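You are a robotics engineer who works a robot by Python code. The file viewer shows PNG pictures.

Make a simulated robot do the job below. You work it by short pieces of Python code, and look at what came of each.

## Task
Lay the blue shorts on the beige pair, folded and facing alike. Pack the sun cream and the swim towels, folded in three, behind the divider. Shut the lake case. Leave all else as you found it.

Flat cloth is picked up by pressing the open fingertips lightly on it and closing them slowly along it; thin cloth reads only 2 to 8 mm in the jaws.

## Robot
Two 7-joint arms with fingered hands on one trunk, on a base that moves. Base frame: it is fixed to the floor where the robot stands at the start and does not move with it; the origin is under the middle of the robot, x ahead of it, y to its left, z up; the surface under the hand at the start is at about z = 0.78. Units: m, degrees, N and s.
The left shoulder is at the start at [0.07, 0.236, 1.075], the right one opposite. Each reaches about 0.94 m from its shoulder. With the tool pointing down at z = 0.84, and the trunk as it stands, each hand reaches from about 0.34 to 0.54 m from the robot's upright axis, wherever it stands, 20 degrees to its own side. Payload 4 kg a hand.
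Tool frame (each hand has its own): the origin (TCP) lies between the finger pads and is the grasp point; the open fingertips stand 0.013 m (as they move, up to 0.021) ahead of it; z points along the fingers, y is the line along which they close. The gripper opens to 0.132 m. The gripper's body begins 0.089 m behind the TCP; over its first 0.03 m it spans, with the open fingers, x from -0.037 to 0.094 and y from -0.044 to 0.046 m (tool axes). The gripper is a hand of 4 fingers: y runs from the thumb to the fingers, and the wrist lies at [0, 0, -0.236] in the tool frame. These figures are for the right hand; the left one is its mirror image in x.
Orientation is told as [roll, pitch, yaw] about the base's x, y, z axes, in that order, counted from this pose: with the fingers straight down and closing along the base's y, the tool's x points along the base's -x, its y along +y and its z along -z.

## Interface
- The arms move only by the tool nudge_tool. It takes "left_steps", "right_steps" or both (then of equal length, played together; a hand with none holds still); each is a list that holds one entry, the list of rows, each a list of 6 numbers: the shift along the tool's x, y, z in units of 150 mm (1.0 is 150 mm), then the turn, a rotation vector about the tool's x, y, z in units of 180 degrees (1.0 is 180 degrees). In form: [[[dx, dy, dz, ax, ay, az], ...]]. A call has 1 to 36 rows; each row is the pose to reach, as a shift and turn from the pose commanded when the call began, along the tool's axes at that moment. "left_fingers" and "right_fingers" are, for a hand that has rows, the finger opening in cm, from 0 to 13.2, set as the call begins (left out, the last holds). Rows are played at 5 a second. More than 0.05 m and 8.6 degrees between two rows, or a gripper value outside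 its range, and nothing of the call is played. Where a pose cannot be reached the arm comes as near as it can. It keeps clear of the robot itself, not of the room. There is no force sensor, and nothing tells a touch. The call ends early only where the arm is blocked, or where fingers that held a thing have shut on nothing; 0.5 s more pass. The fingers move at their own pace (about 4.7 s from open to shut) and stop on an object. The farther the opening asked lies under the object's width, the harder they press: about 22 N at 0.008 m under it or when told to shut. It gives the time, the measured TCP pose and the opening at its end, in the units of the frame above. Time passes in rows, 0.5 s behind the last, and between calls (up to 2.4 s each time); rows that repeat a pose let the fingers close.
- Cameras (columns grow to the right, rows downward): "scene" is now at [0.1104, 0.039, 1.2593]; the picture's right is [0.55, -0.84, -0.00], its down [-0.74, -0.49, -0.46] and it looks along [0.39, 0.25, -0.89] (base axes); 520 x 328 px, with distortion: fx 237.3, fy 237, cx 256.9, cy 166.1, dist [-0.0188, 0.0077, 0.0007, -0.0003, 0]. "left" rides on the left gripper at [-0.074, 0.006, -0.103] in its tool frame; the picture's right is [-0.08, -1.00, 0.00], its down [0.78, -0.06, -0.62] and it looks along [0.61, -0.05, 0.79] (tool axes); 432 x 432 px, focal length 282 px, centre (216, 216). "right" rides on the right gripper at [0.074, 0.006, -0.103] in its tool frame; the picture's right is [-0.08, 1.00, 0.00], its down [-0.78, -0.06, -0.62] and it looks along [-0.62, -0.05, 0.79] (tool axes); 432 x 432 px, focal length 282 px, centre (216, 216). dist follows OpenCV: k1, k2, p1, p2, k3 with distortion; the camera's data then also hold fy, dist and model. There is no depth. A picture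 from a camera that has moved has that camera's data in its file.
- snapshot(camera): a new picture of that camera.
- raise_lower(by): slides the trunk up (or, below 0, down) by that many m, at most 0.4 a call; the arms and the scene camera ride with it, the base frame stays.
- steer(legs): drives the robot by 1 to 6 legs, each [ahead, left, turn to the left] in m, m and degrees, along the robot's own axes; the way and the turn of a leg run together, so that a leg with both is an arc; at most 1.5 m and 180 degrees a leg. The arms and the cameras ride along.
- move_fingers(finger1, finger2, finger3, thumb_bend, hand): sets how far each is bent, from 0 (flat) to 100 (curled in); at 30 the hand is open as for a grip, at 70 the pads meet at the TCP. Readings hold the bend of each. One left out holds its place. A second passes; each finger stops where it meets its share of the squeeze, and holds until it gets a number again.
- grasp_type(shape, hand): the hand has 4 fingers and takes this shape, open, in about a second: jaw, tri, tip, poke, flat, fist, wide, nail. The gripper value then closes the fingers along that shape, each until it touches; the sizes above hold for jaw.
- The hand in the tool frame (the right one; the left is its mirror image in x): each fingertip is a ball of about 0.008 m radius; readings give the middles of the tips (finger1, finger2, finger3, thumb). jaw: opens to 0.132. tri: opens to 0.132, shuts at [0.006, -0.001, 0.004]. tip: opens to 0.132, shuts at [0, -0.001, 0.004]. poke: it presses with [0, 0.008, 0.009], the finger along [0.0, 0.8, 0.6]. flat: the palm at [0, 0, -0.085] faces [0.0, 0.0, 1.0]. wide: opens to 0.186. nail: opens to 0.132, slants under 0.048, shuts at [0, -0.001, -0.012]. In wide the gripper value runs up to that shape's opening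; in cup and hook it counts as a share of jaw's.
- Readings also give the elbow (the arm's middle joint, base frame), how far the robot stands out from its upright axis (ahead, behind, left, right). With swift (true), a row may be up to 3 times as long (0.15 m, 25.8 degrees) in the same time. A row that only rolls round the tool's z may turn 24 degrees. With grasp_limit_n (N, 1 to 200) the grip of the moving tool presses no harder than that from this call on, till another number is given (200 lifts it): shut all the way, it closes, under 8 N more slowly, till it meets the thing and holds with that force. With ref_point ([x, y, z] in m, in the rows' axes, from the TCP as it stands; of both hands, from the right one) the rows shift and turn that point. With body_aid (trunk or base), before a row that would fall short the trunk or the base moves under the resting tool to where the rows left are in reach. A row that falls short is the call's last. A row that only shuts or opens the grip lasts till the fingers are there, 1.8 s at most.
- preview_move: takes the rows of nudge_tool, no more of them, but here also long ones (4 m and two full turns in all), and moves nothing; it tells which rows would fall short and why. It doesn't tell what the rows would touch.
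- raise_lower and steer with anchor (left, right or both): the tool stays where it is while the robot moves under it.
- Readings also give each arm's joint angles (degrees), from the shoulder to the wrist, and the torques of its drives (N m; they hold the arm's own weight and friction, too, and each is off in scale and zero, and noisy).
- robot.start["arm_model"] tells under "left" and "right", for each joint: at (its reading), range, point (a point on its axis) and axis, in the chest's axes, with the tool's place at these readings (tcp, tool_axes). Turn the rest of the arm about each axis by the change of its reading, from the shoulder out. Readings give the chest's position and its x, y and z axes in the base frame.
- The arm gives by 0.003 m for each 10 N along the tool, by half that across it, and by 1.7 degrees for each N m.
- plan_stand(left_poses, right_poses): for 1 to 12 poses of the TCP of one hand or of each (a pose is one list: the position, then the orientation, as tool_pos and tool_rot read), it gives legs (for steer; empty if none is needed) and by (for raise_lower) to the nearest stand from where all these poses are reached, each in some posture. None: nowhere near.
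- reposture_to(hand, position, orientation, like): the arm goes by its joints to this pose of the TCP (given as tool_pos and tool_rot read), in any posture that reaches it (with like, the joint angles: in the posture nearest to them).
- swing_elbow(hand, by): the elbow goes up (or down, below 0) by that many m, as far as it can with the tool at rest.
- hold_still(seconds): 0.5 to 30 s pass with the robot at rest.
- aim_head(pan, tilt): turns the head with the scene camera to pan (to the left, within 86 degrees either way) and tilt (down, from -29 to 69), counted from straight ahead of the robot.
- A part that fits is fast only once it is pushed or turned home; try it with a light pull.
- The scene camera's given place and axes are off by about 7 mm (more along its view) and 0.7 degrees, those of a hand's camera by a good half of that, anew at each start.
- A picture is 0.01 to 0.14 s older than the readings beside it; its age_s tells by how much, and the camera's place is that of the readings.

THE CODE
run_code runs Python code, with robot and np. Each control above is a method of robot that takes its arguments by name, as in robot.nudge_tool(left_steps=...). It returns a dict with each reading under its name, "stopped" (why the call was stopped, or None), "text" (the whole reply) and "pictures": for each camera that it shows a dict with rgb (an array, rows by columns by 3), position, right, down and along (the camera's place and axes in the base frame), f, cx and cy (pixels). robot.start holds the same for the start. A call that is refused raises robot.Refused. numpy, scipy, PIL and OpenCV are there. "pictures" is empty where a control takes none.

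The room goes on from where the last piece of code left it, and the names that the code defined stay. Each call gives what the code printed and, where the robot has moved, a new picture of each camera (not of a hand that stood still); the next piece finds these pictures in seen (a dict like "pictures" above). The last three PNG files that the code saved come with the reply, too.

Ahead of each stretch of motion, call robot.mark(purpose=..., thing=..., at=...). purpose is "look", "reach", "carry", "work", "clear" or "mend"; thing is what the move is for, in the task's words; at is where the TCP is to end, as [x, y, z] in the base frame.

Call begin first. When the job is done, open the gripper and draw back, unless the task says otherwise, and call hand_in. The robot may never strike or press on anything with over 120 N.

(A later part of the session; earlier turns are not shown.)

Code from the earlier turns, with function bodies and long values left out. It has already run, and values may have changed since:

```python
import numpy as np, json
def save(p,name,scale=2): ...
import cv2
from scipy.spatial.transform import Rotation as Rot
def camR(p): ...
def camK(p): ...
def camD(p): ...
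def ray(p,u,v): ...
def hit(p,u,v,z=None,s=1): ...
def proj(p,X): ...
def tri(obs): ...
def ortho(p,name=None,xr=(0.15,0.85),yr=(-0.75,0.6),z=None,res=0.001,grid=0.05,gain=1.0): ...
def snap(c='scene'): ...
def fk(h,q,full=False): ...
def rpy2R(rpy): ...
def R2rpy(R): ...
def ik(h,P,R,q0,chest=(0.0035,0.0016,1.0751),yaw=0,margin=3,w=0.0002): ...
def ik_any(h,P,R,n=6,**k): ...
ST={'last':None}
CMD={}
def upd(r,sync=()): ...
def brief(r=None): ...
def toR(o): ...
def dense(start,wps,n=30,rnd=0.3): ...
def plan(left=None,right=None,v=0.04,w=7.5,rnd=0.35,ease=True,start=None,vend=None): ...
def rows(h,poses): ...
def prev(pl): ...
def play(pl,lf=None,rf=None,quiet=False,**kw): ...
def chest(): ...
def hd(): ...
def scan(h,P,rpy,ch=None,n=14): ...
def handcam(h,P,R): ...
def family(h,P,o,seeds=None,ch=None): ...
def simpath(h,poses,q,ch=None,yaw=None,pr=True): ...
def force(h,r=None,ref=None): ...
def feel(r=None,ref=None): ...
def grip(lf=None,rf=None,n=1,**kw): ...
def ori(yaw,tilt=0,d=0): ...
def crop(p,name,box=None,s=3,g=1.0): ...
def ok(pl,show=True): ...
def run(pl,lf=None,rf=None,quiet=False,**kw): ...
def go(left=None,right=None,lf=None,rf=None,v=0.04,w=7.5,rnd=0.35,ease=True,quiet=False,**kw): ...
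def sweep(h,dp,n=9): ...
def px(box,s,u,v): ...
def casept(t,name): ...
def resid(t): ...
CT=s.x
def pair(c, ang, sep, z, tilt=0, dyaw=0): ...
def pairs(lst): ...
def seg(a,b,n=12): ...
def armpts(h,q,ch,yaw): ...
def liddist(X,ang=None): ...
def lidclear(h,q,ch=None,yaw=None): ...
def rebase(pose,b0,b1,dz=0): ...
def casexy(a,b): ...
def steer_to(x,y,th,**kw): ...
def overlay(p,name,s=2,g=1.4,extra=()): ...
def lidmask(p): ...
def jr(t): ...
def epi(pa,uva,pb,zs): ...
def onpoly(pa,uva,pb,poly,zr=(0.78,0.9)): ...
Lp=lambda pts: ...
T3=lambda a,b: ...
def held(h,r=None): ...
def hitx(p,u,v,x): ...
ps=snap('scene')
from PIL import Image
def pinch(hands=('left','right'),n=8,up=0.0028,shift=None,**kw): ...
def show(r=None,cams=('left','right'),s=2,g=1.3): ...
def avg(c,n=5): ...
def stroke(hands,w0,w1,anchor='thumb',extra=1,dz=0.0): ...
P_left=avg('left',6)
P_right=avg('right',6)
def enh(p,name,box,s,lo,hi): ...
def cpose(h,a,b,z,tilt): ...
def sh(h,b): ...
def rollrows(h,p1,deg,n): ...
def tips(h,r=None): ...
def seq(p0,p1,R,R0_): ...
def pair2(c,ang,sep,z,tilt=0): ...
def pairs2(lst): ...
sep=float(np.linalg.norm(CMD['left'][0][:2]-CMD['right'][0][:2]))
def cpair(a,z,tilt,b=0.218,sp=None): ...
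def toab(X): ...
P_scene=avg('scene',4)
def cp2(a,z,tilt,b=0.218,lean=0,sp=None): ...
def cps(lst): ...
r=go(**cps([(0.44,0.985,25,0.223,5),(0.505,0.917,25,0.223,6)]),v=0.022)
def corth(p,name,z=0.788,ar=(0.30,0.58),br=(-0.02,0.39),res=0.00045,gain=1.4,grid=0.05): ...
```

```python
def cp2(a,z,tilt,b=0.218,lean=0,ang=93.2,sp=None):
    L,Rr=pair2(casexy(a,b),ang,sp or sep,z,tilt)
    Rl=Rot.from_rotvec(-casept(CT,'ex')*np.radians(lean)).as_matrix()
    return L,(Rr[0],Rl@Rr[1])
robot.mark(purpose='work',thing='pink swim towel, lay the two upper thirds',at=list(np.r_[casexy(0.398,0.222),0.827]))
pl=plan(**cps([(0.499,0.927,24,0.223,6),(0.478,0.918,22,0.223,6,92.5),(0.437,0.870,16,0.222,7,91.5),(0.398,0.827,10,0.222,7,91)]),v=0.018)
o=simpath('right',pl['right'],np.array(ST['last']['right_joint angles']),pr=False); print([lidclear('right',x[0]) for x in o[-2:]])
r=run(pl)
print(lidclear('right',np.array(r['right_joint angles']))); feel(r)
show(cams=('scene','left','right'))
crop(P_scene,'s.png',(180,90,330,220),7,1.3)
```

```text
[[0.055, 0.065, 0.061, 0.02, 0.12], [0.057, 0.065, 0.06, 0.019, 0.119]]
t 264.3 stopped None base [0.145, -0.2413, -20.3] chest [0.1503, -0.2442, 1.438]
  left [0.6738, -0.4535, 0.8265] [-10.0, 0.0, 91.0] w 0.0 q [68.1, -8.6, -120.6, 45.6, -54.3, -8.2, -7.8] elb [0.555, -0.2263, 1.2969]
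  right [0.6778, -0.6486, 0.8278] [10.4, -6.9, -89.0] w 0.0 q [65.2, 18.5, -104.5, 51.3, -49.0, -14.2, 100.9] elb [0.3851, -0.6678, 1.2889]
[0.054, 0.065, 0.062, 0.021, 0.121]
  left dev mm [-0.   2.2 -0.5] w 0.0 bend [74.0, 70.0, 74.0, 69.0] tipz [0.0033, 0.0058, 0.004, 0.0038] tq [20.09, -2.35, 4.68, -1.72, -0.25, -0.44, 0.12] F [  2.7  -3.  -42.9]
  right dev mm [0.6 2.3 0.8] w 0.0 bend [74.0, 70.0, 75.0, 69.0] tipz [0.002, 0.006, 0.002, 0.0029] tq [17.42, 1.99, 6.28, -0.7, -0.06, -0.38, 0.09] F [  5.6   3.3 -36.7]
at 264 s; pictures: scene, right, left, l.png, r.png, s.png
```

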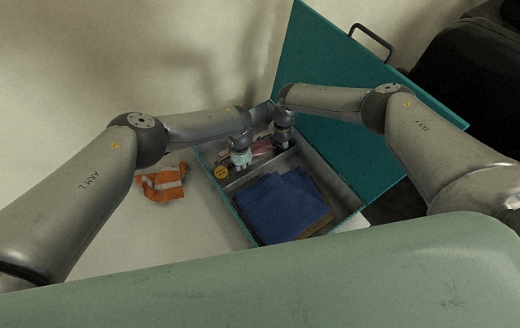

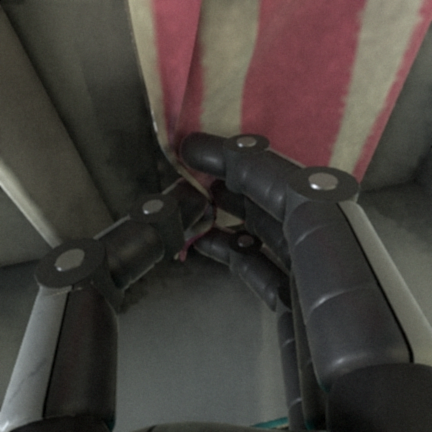

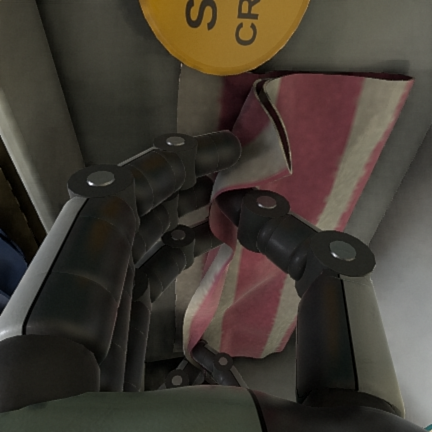

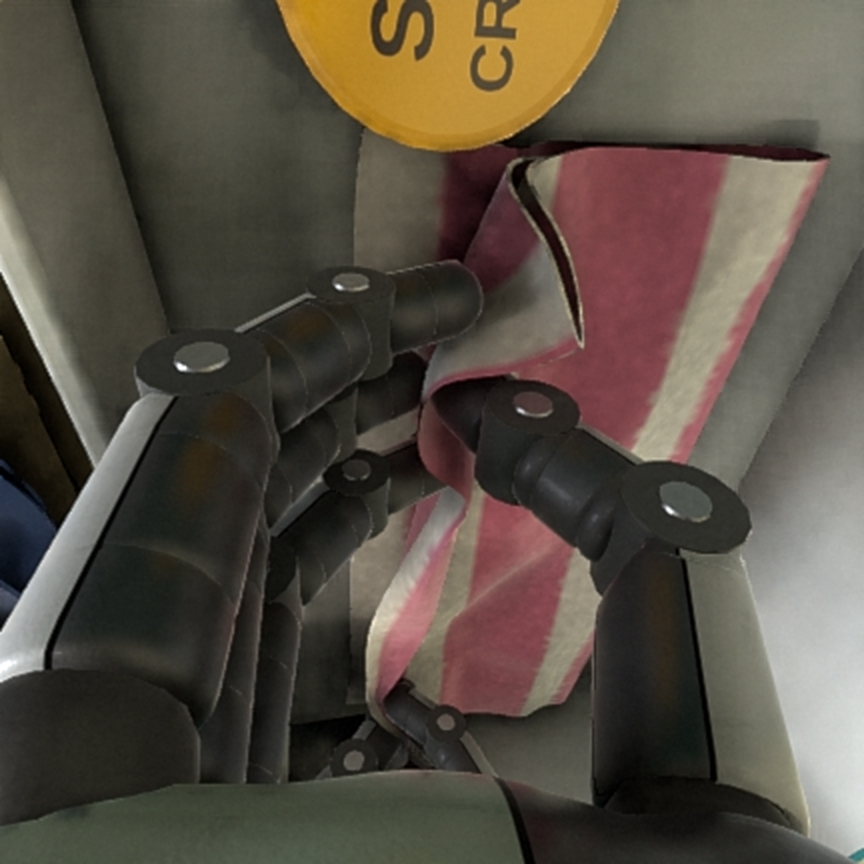

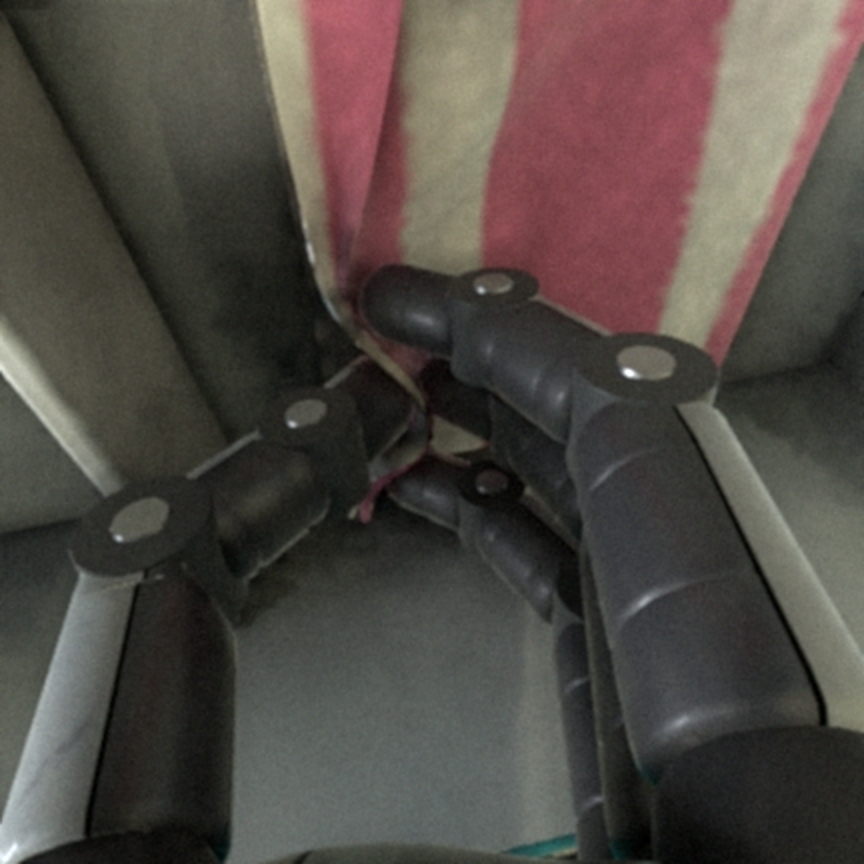

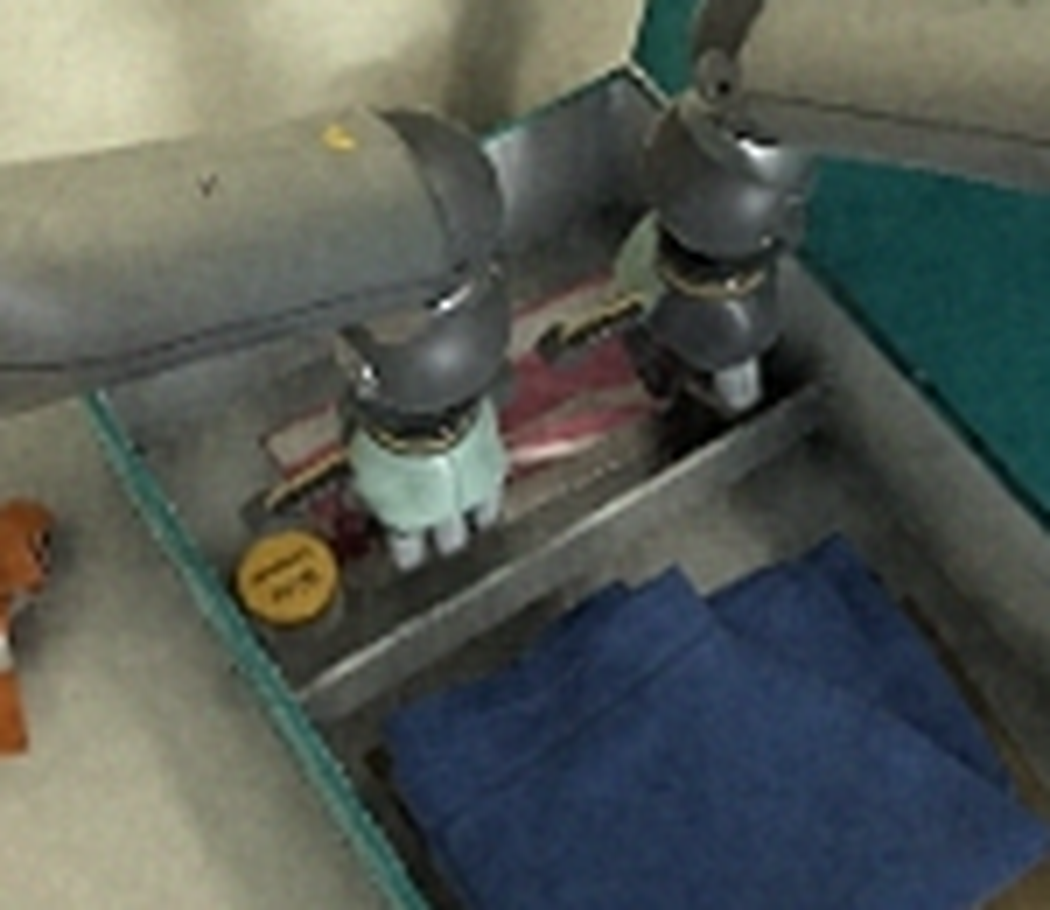

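```python
robot.mark(purpose='clear',thing='pink swim towel',at=list(np.r_[casexy(0.38,0.222),0.87]))
pl=cps([(0.393,0.828,11,0.222,7,91.5),(0.389,0.831,12,0.222,7,92),(0.386,0.835,12,0.222,7,92),(0.384,0.840,12,0.222,7,92),(0.382,0.845,12,0.222,7,92),(0.380,0.850,12,0.222,7,92),(0.377,0.857,12,0.222,7,92),(0.374,0.868,12,0.221,7,92),(0.372,0.882,12,0.22,7,92)])
r=run(pl,4.0,4.0)
show(cams=('scene','left','right'))
crop(P_scene,'s.png',(180,90,330,220),7,1.3)
```

```text
t 266.5 stopped None base [0.145, -0.2413, -20.3] chest [0.1498, -0.2442, 1.4386]
  left [0.6469, -0.4526, 0.8821] [-12.0, 0.2, 91.9] w 0.0394 q [74.1, -3.5, -115.8, 64.5, -61.5, -16.4, 3.0] elb [0.5828, -0.206, 1.3312]
  right [0.6533, -0.6487, 0.8827] [12.0, -6.9, -88.1] w 0.0408 q [70.0, 28.8, -103.2, 71.6, -53.2, -20.1, 107.0] elb [0.3583, -0.722, 1.323]
at 266 s; pictures: scene, right, left, l.png, r.png, s.png
```

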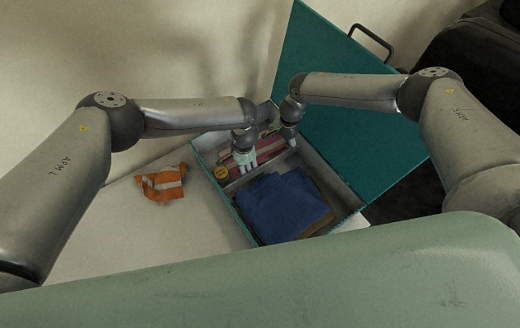

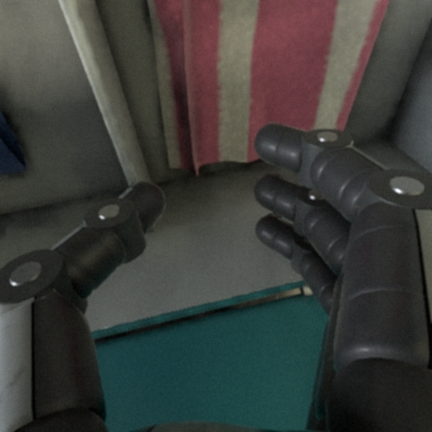

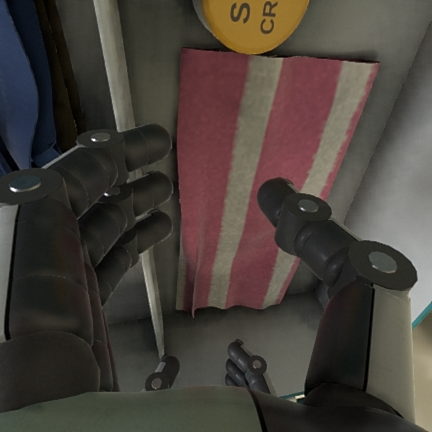

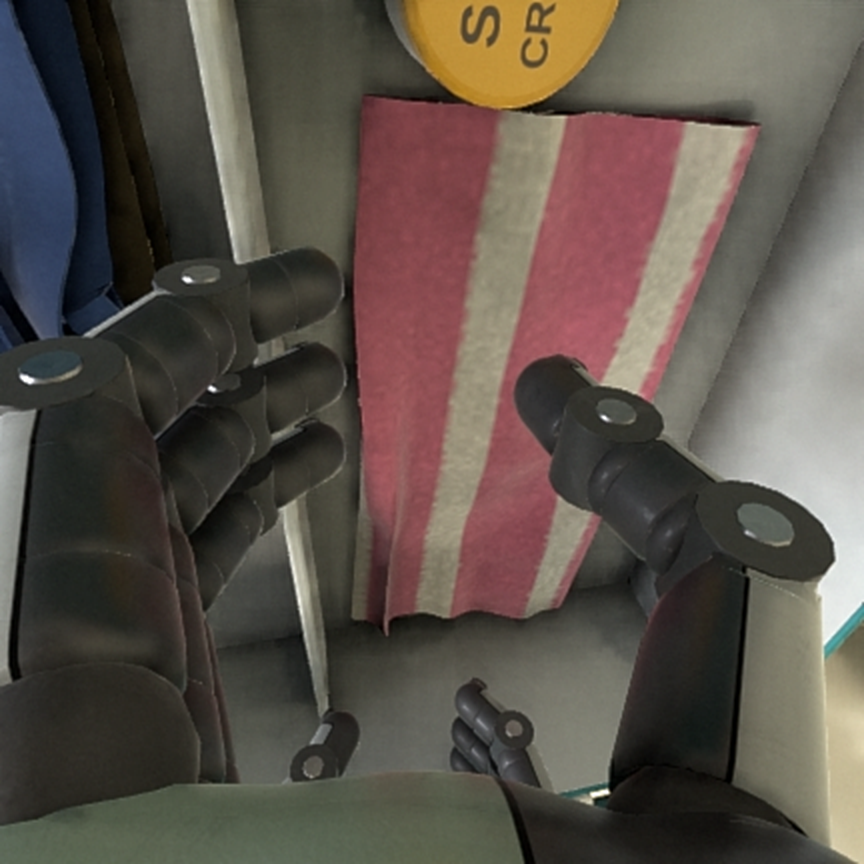

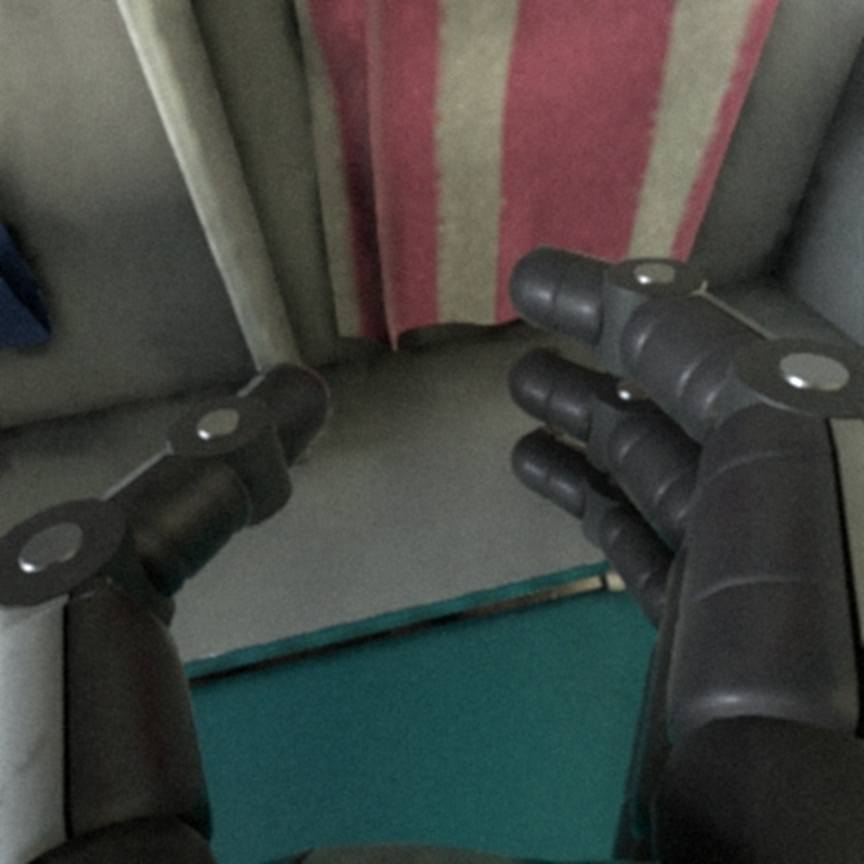

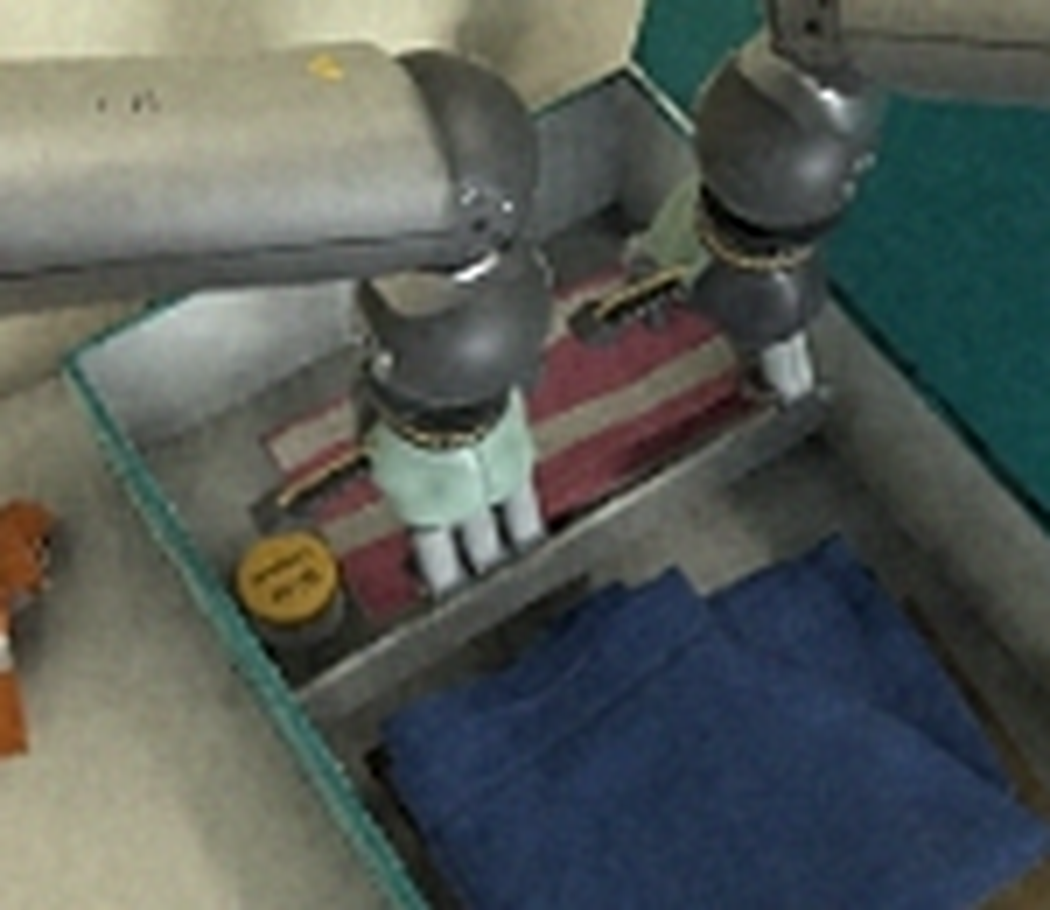

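```python
P_left=avg('left',3);P_right=avg('right',3)
corth(P_left,'l.png',gain=1.3,z=0.792); corth(P_right,'r.png',gain=1.7,z=0.792)
crop(P_right,'r2.png',(130,0,400,200),4,1.7)
print(toab(tri([(P_left,386,636,2),(P_right,396,350,2)])[0]), toab(tri([(P_left,354,618,2),(P_right,339,335,2)])[0]))
```

```text
[0.3763 0.3689 0.7843] [0.356  0.3643 0.7717]
at 266 s; pictures: l.png, r.png, r2.png
```

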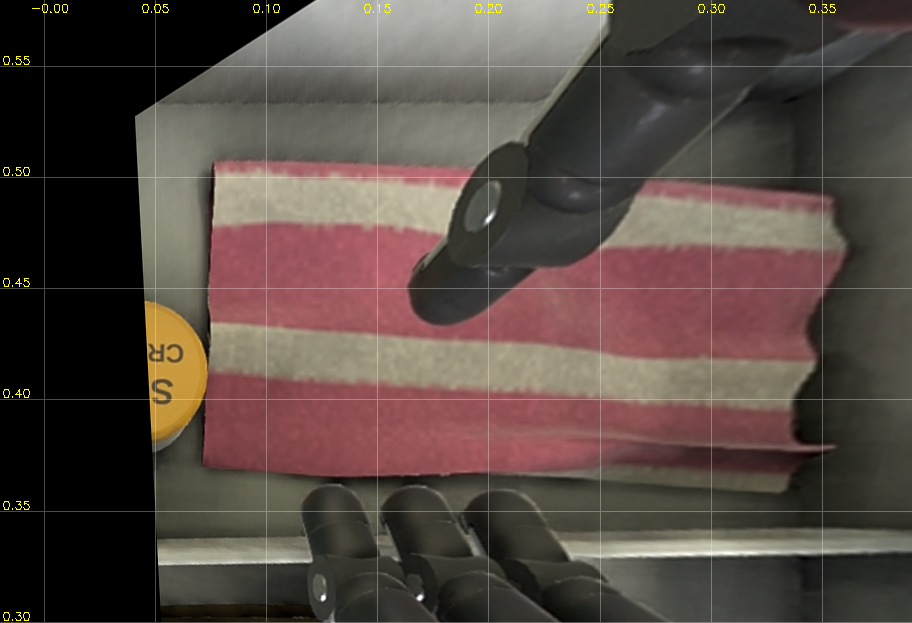

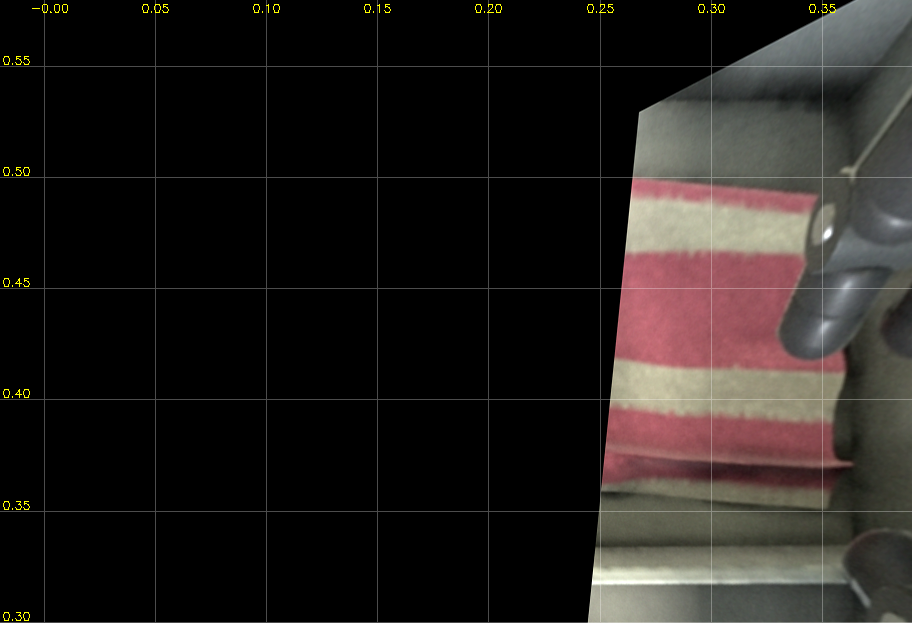

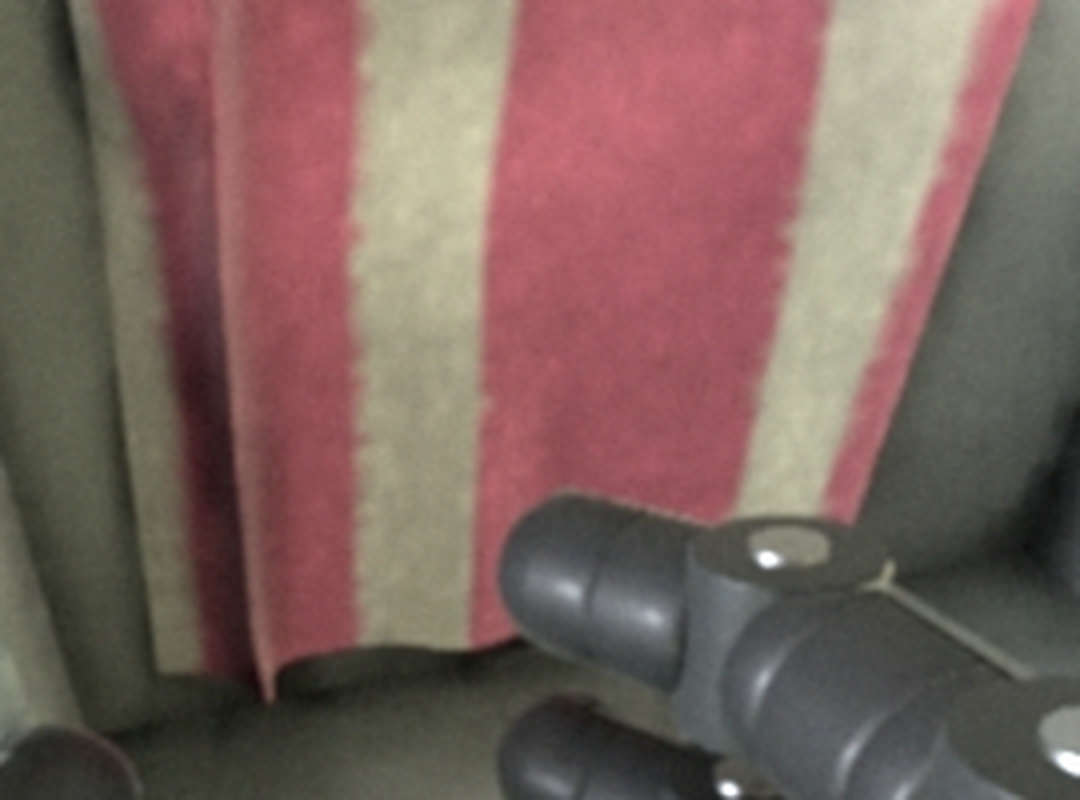

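```python
P_scene=avg('scene',8); PS_or1=P_scene
crop(P_scene,'s.png',(120,145,205,220),12,1.5)
ortho(P_scene,'o.png',xr=(0.6,0.92),yr=(-0.36,0.0),z=0.79,res=0.0004,gain=1.5);
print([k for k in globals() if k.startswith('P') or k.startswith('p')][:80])
```

```text
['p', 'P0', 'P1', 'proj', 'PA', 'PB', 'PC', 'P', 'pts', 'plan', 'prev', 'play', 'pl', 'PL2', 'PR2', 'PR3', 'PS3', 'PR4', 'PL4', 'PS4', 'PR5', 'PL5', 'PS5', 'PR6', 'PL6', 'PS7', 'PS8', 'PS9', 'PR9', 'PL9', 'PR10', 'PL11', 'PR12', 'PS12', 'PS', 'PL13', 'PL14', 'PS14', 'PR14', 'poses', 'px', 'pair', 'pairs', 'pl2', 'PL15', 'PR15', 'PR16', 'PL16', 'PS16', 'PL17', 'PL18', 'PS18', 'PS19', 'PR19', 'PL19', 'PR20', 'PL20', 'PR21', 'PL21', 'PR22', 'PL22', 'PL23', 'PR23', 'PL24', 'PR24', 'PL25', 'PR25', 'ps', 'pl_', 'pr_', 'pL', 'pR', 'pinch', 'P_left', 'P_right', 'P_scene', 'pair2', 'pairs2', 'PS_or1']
at 266 s; pictures: s.png, o.png
```

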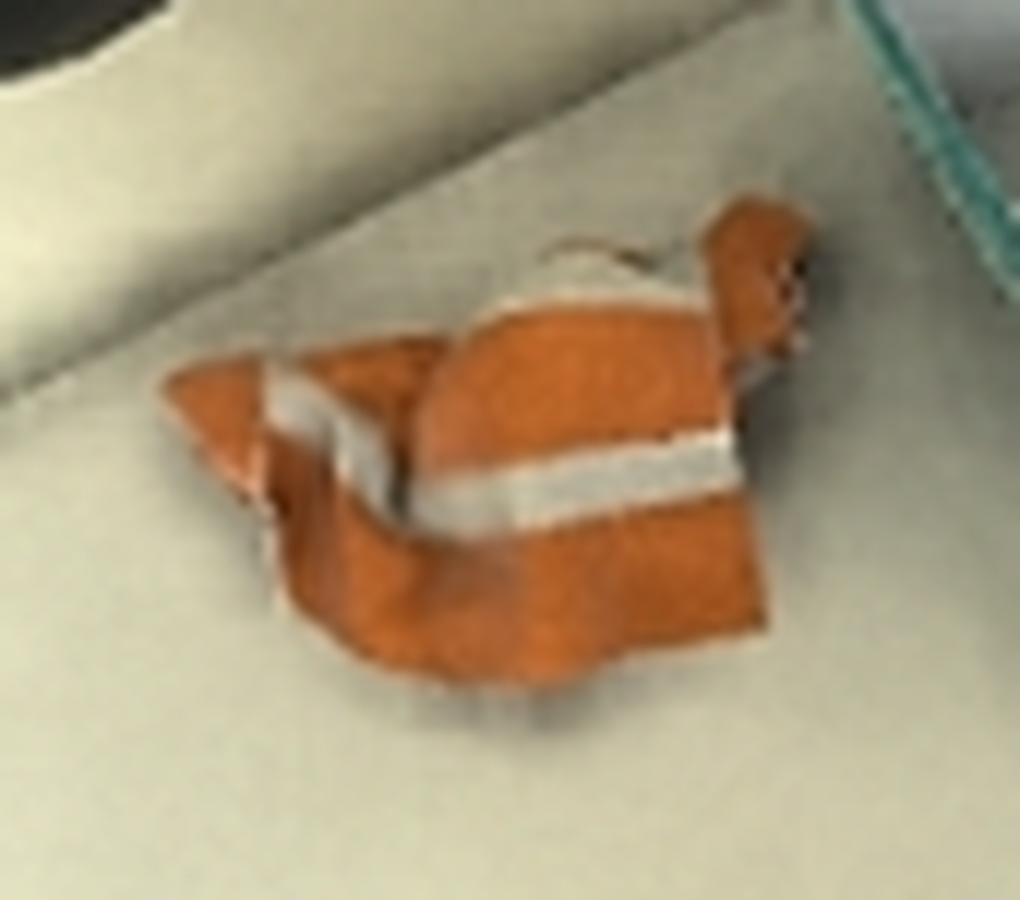

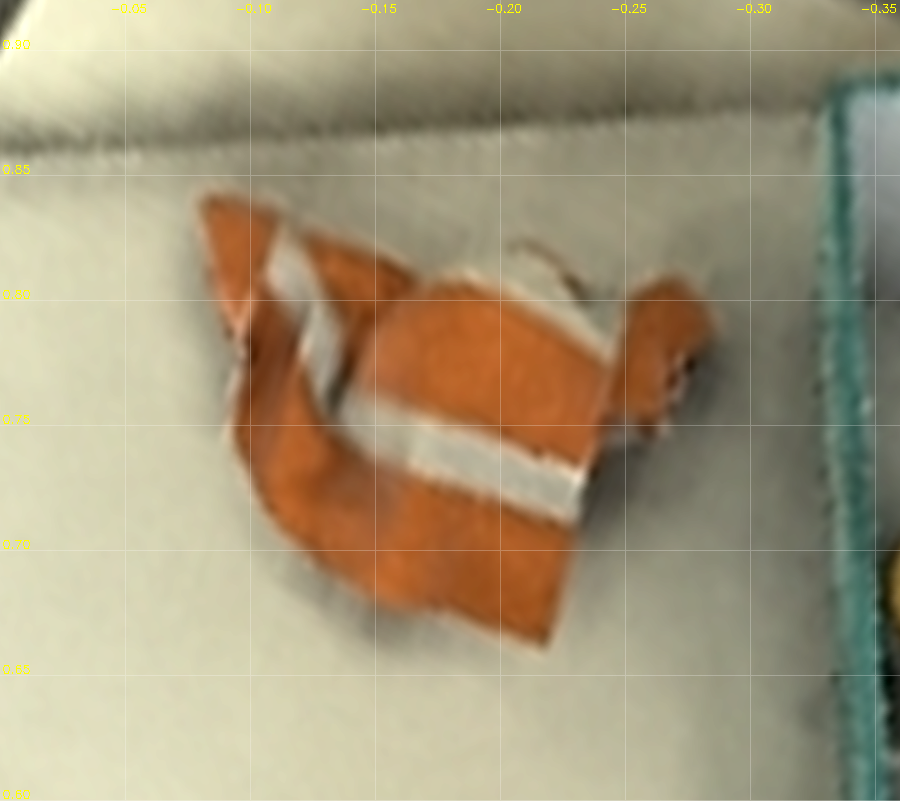

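```python
ST2=(0.16,-0.2,-3)
b0=ST['last']['robot x, y, heading']
HL=(np.array([0.745,-0.055,0.955]),ori(65,10,-10)); HR=(np.array([0.655,-0.225,0.955]),ori(-75,0,0))
gl=rebase(HL,ST2,b0); gr=rebase(HR,ST2,b0); print(gl[0],gr[0])
robot.mark(purpose='reach',thing='orange swim towel',at=[0.70,-0.14,0.955])
pl=plan(left=[(CMD['left'][0]+[0,0.01,0.06],None),gl],right=[(CMD['right'][0]+[-0.005,0.03,0.06],None),gr])
o=simpath('right',pl['right'],np.array(ST['last']['right_joint angles']),pr=False); print([min(lidclear('right',x[0])) for x in o])
r=run(pl,quiet=True)
r=steer_to(*ST2); print(r['stopped'])
show(cams=('scene','left','right'))
```

```text
[ 0.74665442 -0.27682399  0.955     ] [ 0.61017222 -0.41236958  0.955     ]
[0.028, 0.036, 0.043, 0.05, 0.06, 0.072, 0.087, 0.101, 0.111]
t 271.0 stopped None base [0.1617, -0.2031, -3.1] chest [0.1656, -0.1981, 1.4379]
  left [0.744, -0.05, 0.9541] [-9.9, -2.3, 65.4] w 0.0394 q [90.5, 29.1, -124.1, 90.6, -50.0, -8.2, -50.8] elb [0.566, 0.1609, 1.424]
  right [0.6541, -0.2205, 0.9553] [-0.2, -0.4, -74.9] w 0.0408 q [76.8, 7.6, -102.0, 80.3, -74.5, -10.9, 144.5] elb [0.553, -0.472, 1.3521]
None
at 271 s; pictures: scene, right, left, s.png, l.png, r.png
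```

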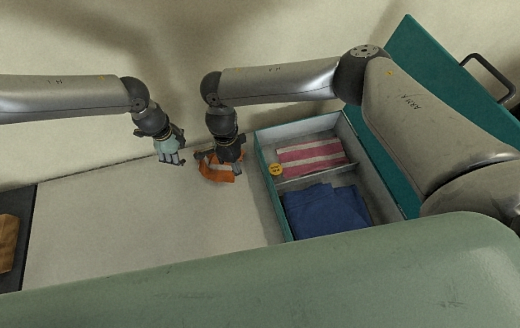

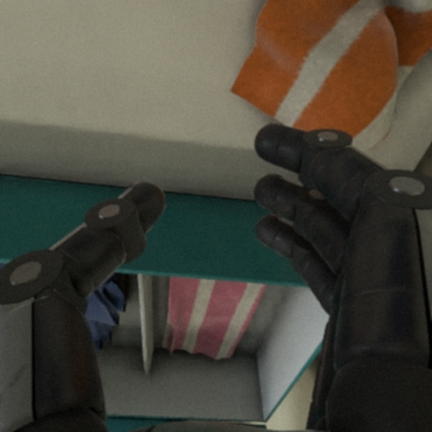

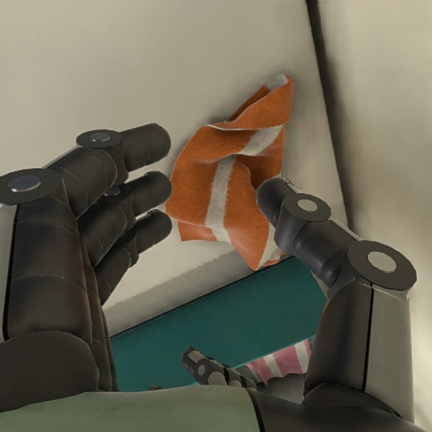

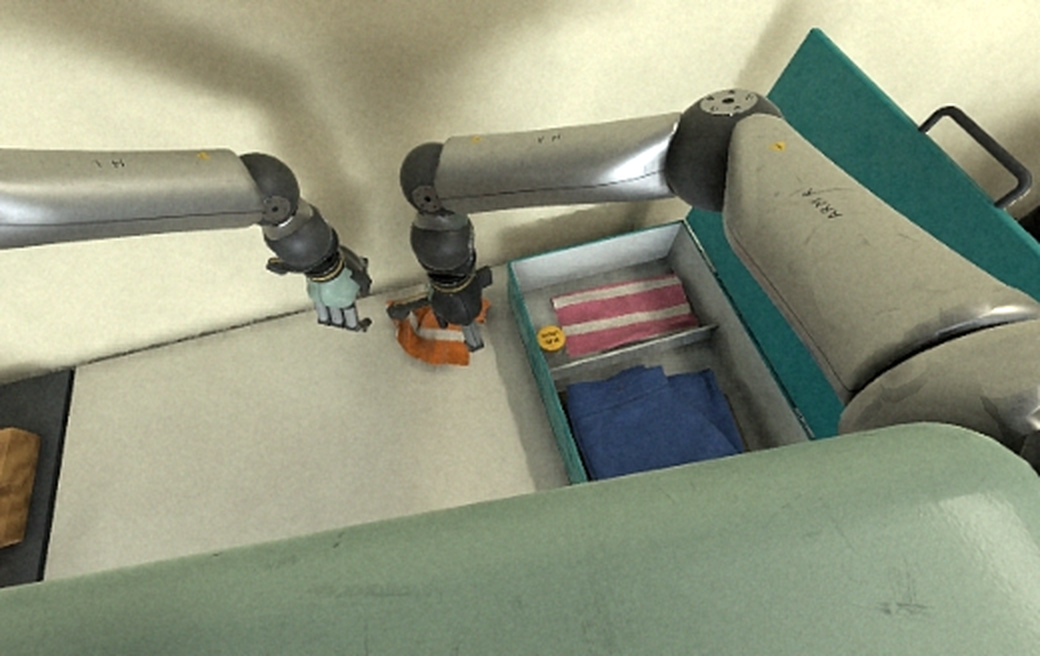

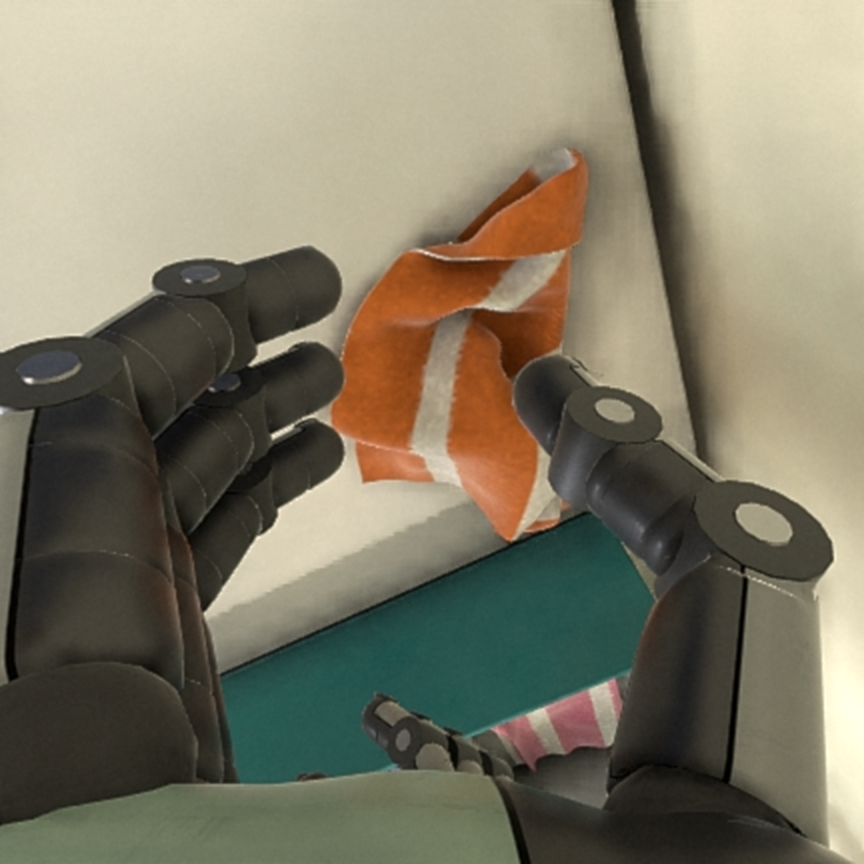

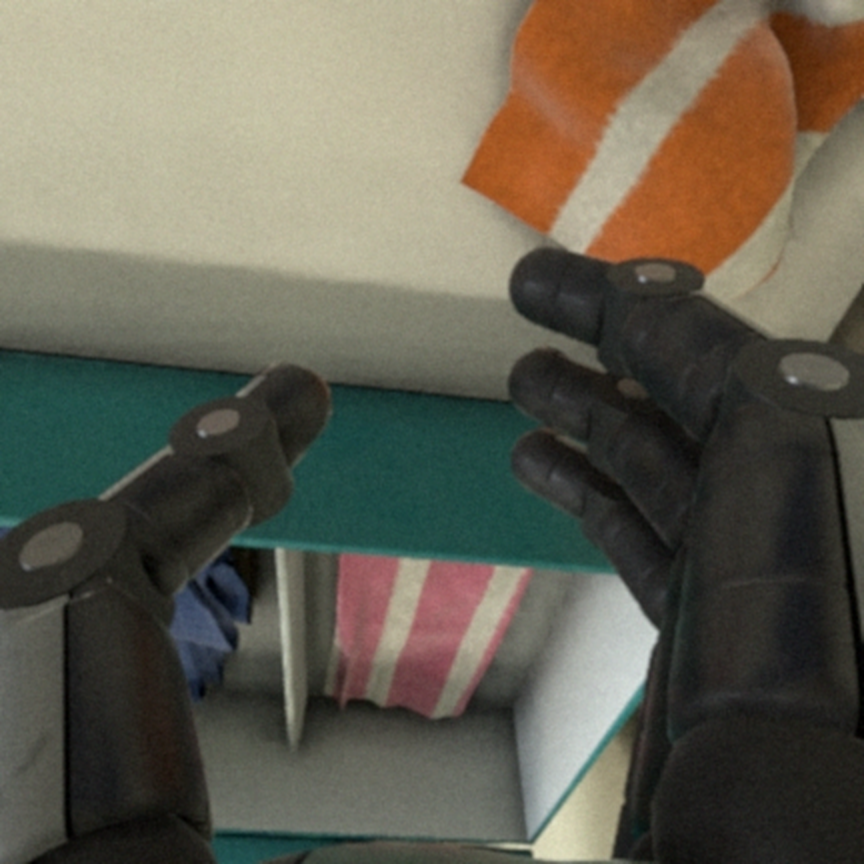

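```python
P_left=avg('left',5); PL_or1=P_left; PR_or1=P_right
crop(P_left,'l.png',(160,60,310,210),7,1.25)
crop(PS_or1,'s.png',(128,165,168,205),24,1.5)
# earlier scene view, from the pink stand
crop(ps,'s2.png',(272,115,332,160),16,1.4)
```

```text
at 271 s; pictures: l.png, s.png, s2.png
```

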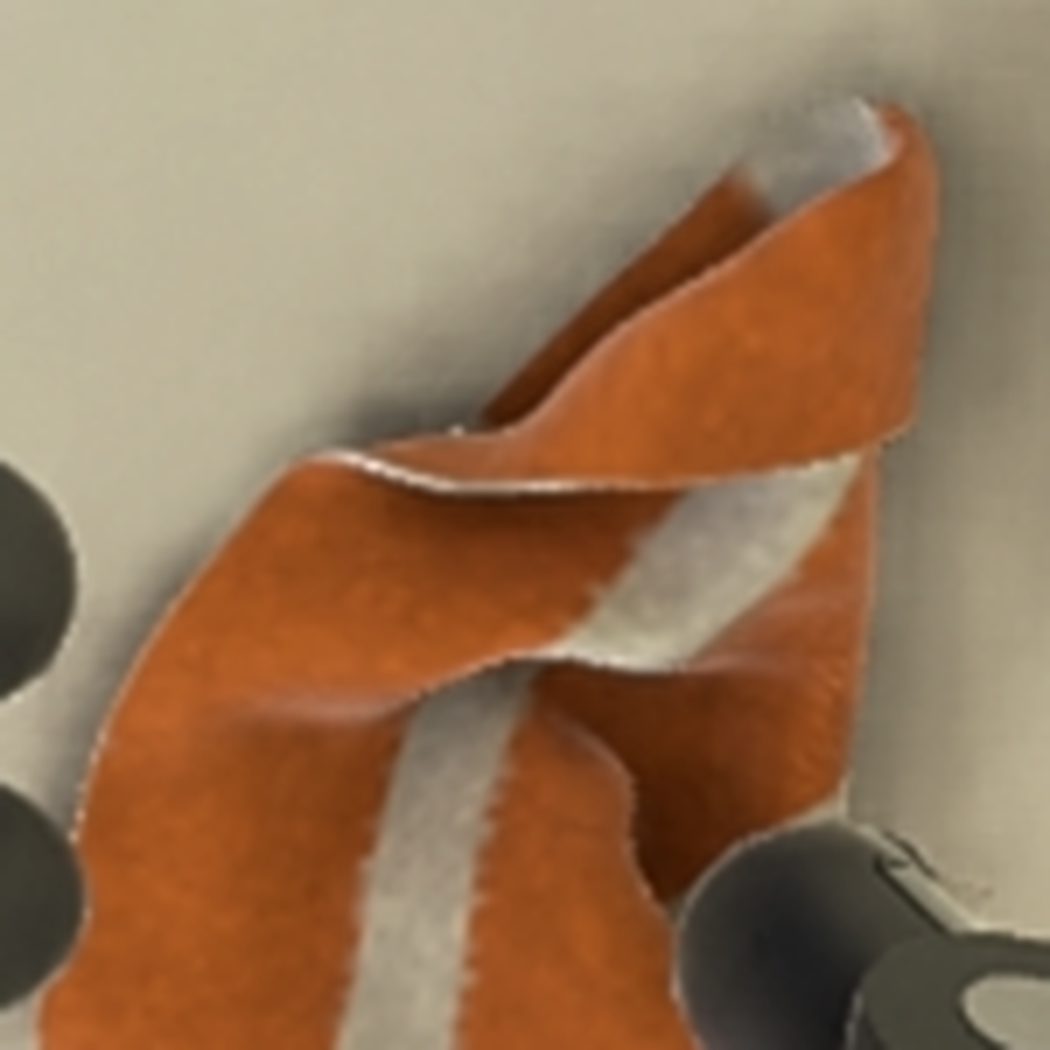

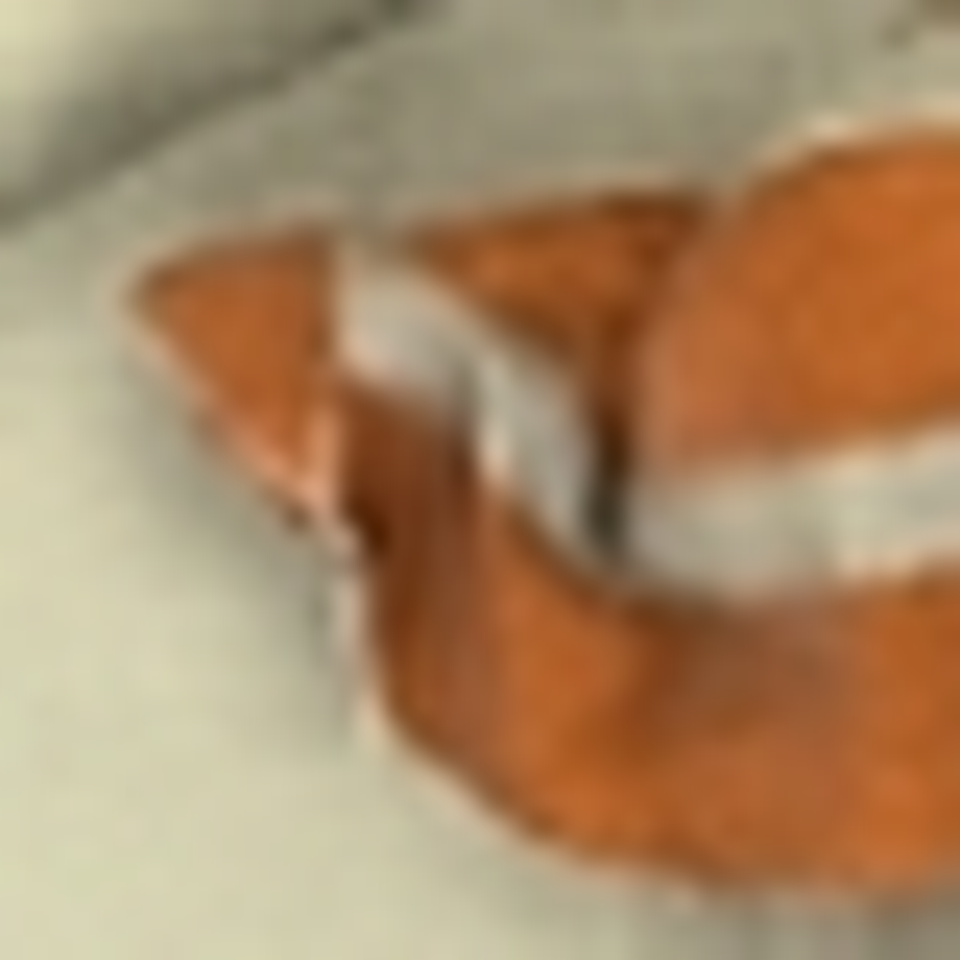

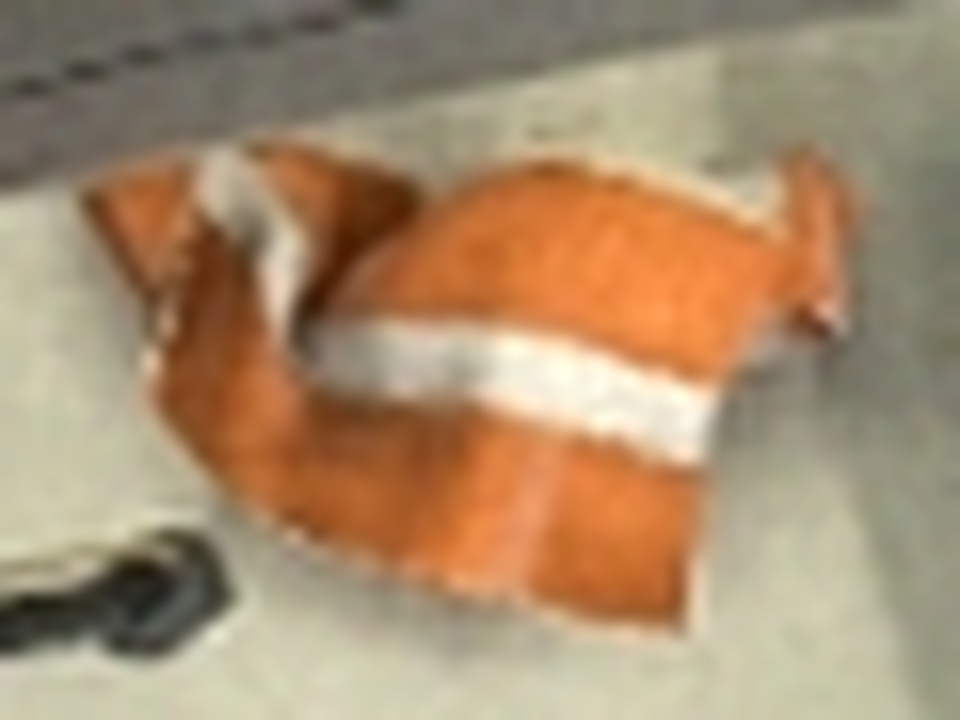

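```python
def L_(u,v): return (P_left,160+(u+.5)/7-.5,60+(v+.5)/7-.5)
def S1(u,v): return (PS_or1,128+(u+.5)/24-.5,165+(v+.5)/24-.5)
def S0(u,v): return (ps,272+(u+.5)/16-.5,115+(v+.5)/16-.5)
for nm,obs in dict(B=[L_(910,430),S1(335,228)],D=[L_(905,108),S1(128,295),S0(78,195)],C=[L_(320,455),S1(368,715),S0(150,378)],
                   band_ridge=[L_(560,652),S1(485,470),S0(258,250)],rim_band=[L_(690,490),S1(340,365),S0(198,210)],foldmid=[L_(540,415),S1(315,505),S0(160,290)]).items():
    X,e=tri(obs); print(nm,X.round(4),np.round(e,4))
X,e=tri([(P_left,362,482,2),(PR_or1,461,181,2),(PS_or1,120+(768.5)/12-.5,145+628.5/12-.5)]); print('A',X.round(4),np.round(e,4))
X,e=tri([(P_left,438,482,2),(PR_or1,550,235,2),(PS_or1,120+(745.5)/12-.5,145+488.5/12-.5)]); print('A band',X.round(4),np.round(e,4))
X,e=tri([(P_left,412,452,2),(PR_or1,612,120,2),(PS_or1,120+(512.5)/12-.5,145+530.5/12-.5)]); print('hump band',X.round(4),np.round(e,4))
print('under edge',hit(P_left,*L_(740,170)[1:],0.784).round(3),hit(P_left,*L_(480,415)[1:],0.784).round(3))
print('table back edge',hit(P_left,628,130,0.782,2).round(3),hit(P_left,695,440,0.782,2).round(3))
print('A on table',hit(PR_or1,461,181,0.784,2).round(4),hit(PR_or1,512,93,0.786,2).round(4),hit(PR_or1,550,235,0.786,2).round(4))
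ortho(P_left,'l.png',xr=(0.62,0.92),yr=(-0.33,0.0),z=0.80,res=0.00035,gain=1.2);
```

```text
B [ 0.8383 -0.1103  0.7815] [0.0013 0.0013]
D [ 0.8521 -0.0748  0.7538] [0.0021 0.0106 0.0125]
C [ 0.7575 -0.084   0.7731] [0.0045 0.0027 0.0022]
band_ridge [ 0.7797 -0.117   0.7928] [0.0037 0.0037 0.0049]
rim_band [ 0.8055 -0.1036  0.7878] [0.0036 0.005  0.0015]
foldmid [ 0.7896 -0.0902  0.7762] [0.0043 0.006  0.0028]
A [ 0.668  -0.2157  0.7703] [0.003  0.0012 0.003 ]
A band [ 0.7142 -0.2298  0.7804] [0.0008 0.0007 0.0002]
hump band [ 0.7142 -0.1687  0.8196] [0.0024 0.0042 0.003 ]
under edge [ 0.821 -0.064  0.784] [ 0.778 -0.08   0.784]
table back edge [ 0.869 -0.066  0.782] [ 0.888 -0.281  0.782]
A on table [ 0.6659 -0.2132  0.784 ] [ 0.679 -0.175  0.786] [ 0.7131 -0.2287  0.786 ]
at 271 s; pictures: l.png
```

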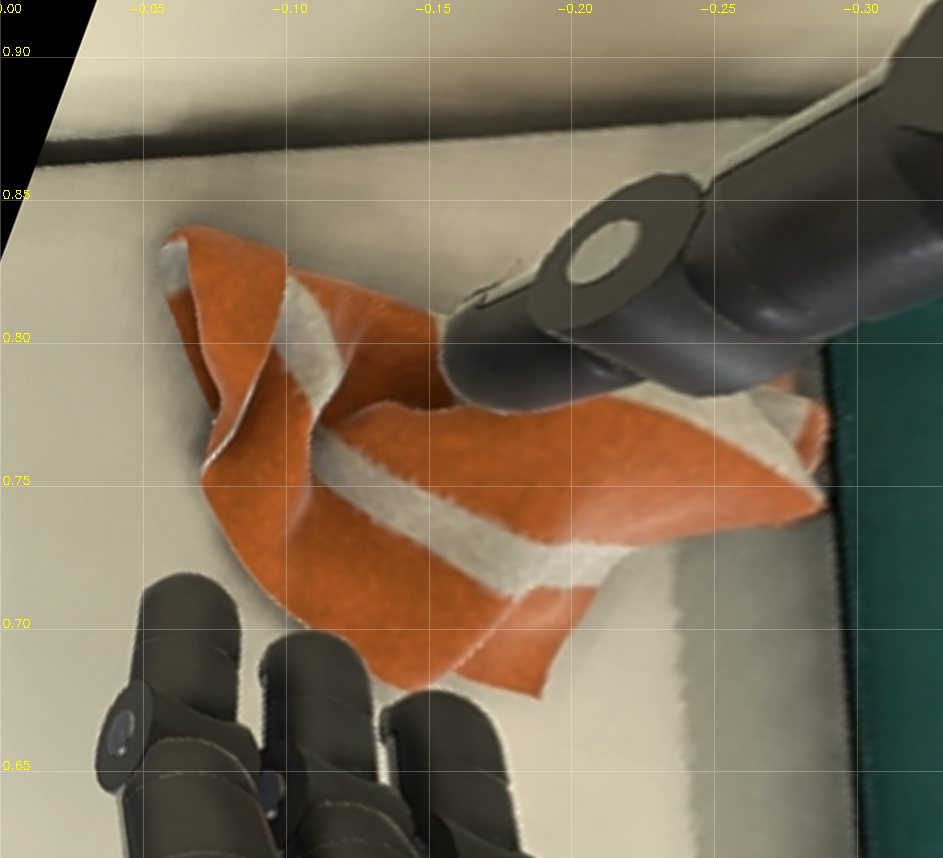

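```python
robot.mark(purpose='reach',thing='orange swim towel, near corner',at=[0.70,-0.2,0.791])
RR=ori(-102,1.5,-12); pR=np.array([0.700,-0.2015,0.7905])
RLh=ori(88,8,0)
pl=plan(left=[((0.70,-0.01,0.95),None),((0.67,0.015,0.94),None),((0.66,0.02,0.935),RLh)],right=[(pR+[-0.012,-0.003,0.08],RR),(pR+[-0.004,0,0.025],RR),(pR,RR)],v=0.03)
ref=None
r=run(pl,None,3.5)
feel(r); show()
```

```text
t 274.1 stopped None base [0.1616, -0.2032, -3.1] chest [0.162, -0.1994, 1.4393]
  left [0.66, 0.0183, 0.9359] [-8.2, -0.3, 87.9] w 0.0394 q [85.0, 43.7, -120.3, 104.3, -53.7, -18.7, -31.9] elb [0.5209, 0.237, 1.3998]
  right [0.7039, -0.2007, 0.7969] [2.5, 0.3, -102.1] w 0.0331 q [58.9, -12.3, -107.1, 28.0, -57.0, -8.0, 142.0] elb [0.5031, -0.3509, 1.2589]
  left dev mm [ 0.  -1.7  0.9] w 0.0394 bend [58.0, 58.0, 58.0, 58.0] tipz [0.0049, 0.0068, 0.0049, 0.0036] tq [17.2, -0.06, 7.22, 0.07, -0.06, -0.29, 0.08] F [  0.8  -3.2 -38.2]
  right dev mm [3.9 0.8 6.4] w 0.0331 bend [61.0, 61.0, 59.0, 60.0] tipz [0.0052, 0.0052, 0.0054, 0.0036] tq [9.6, -1.55, 3.54, 0.32, 1.31, 0.13, 0.05] F [ -3.   -1.2 -16.4]
at 274 s; pictures: scene, right, left, l.png, r.png
```

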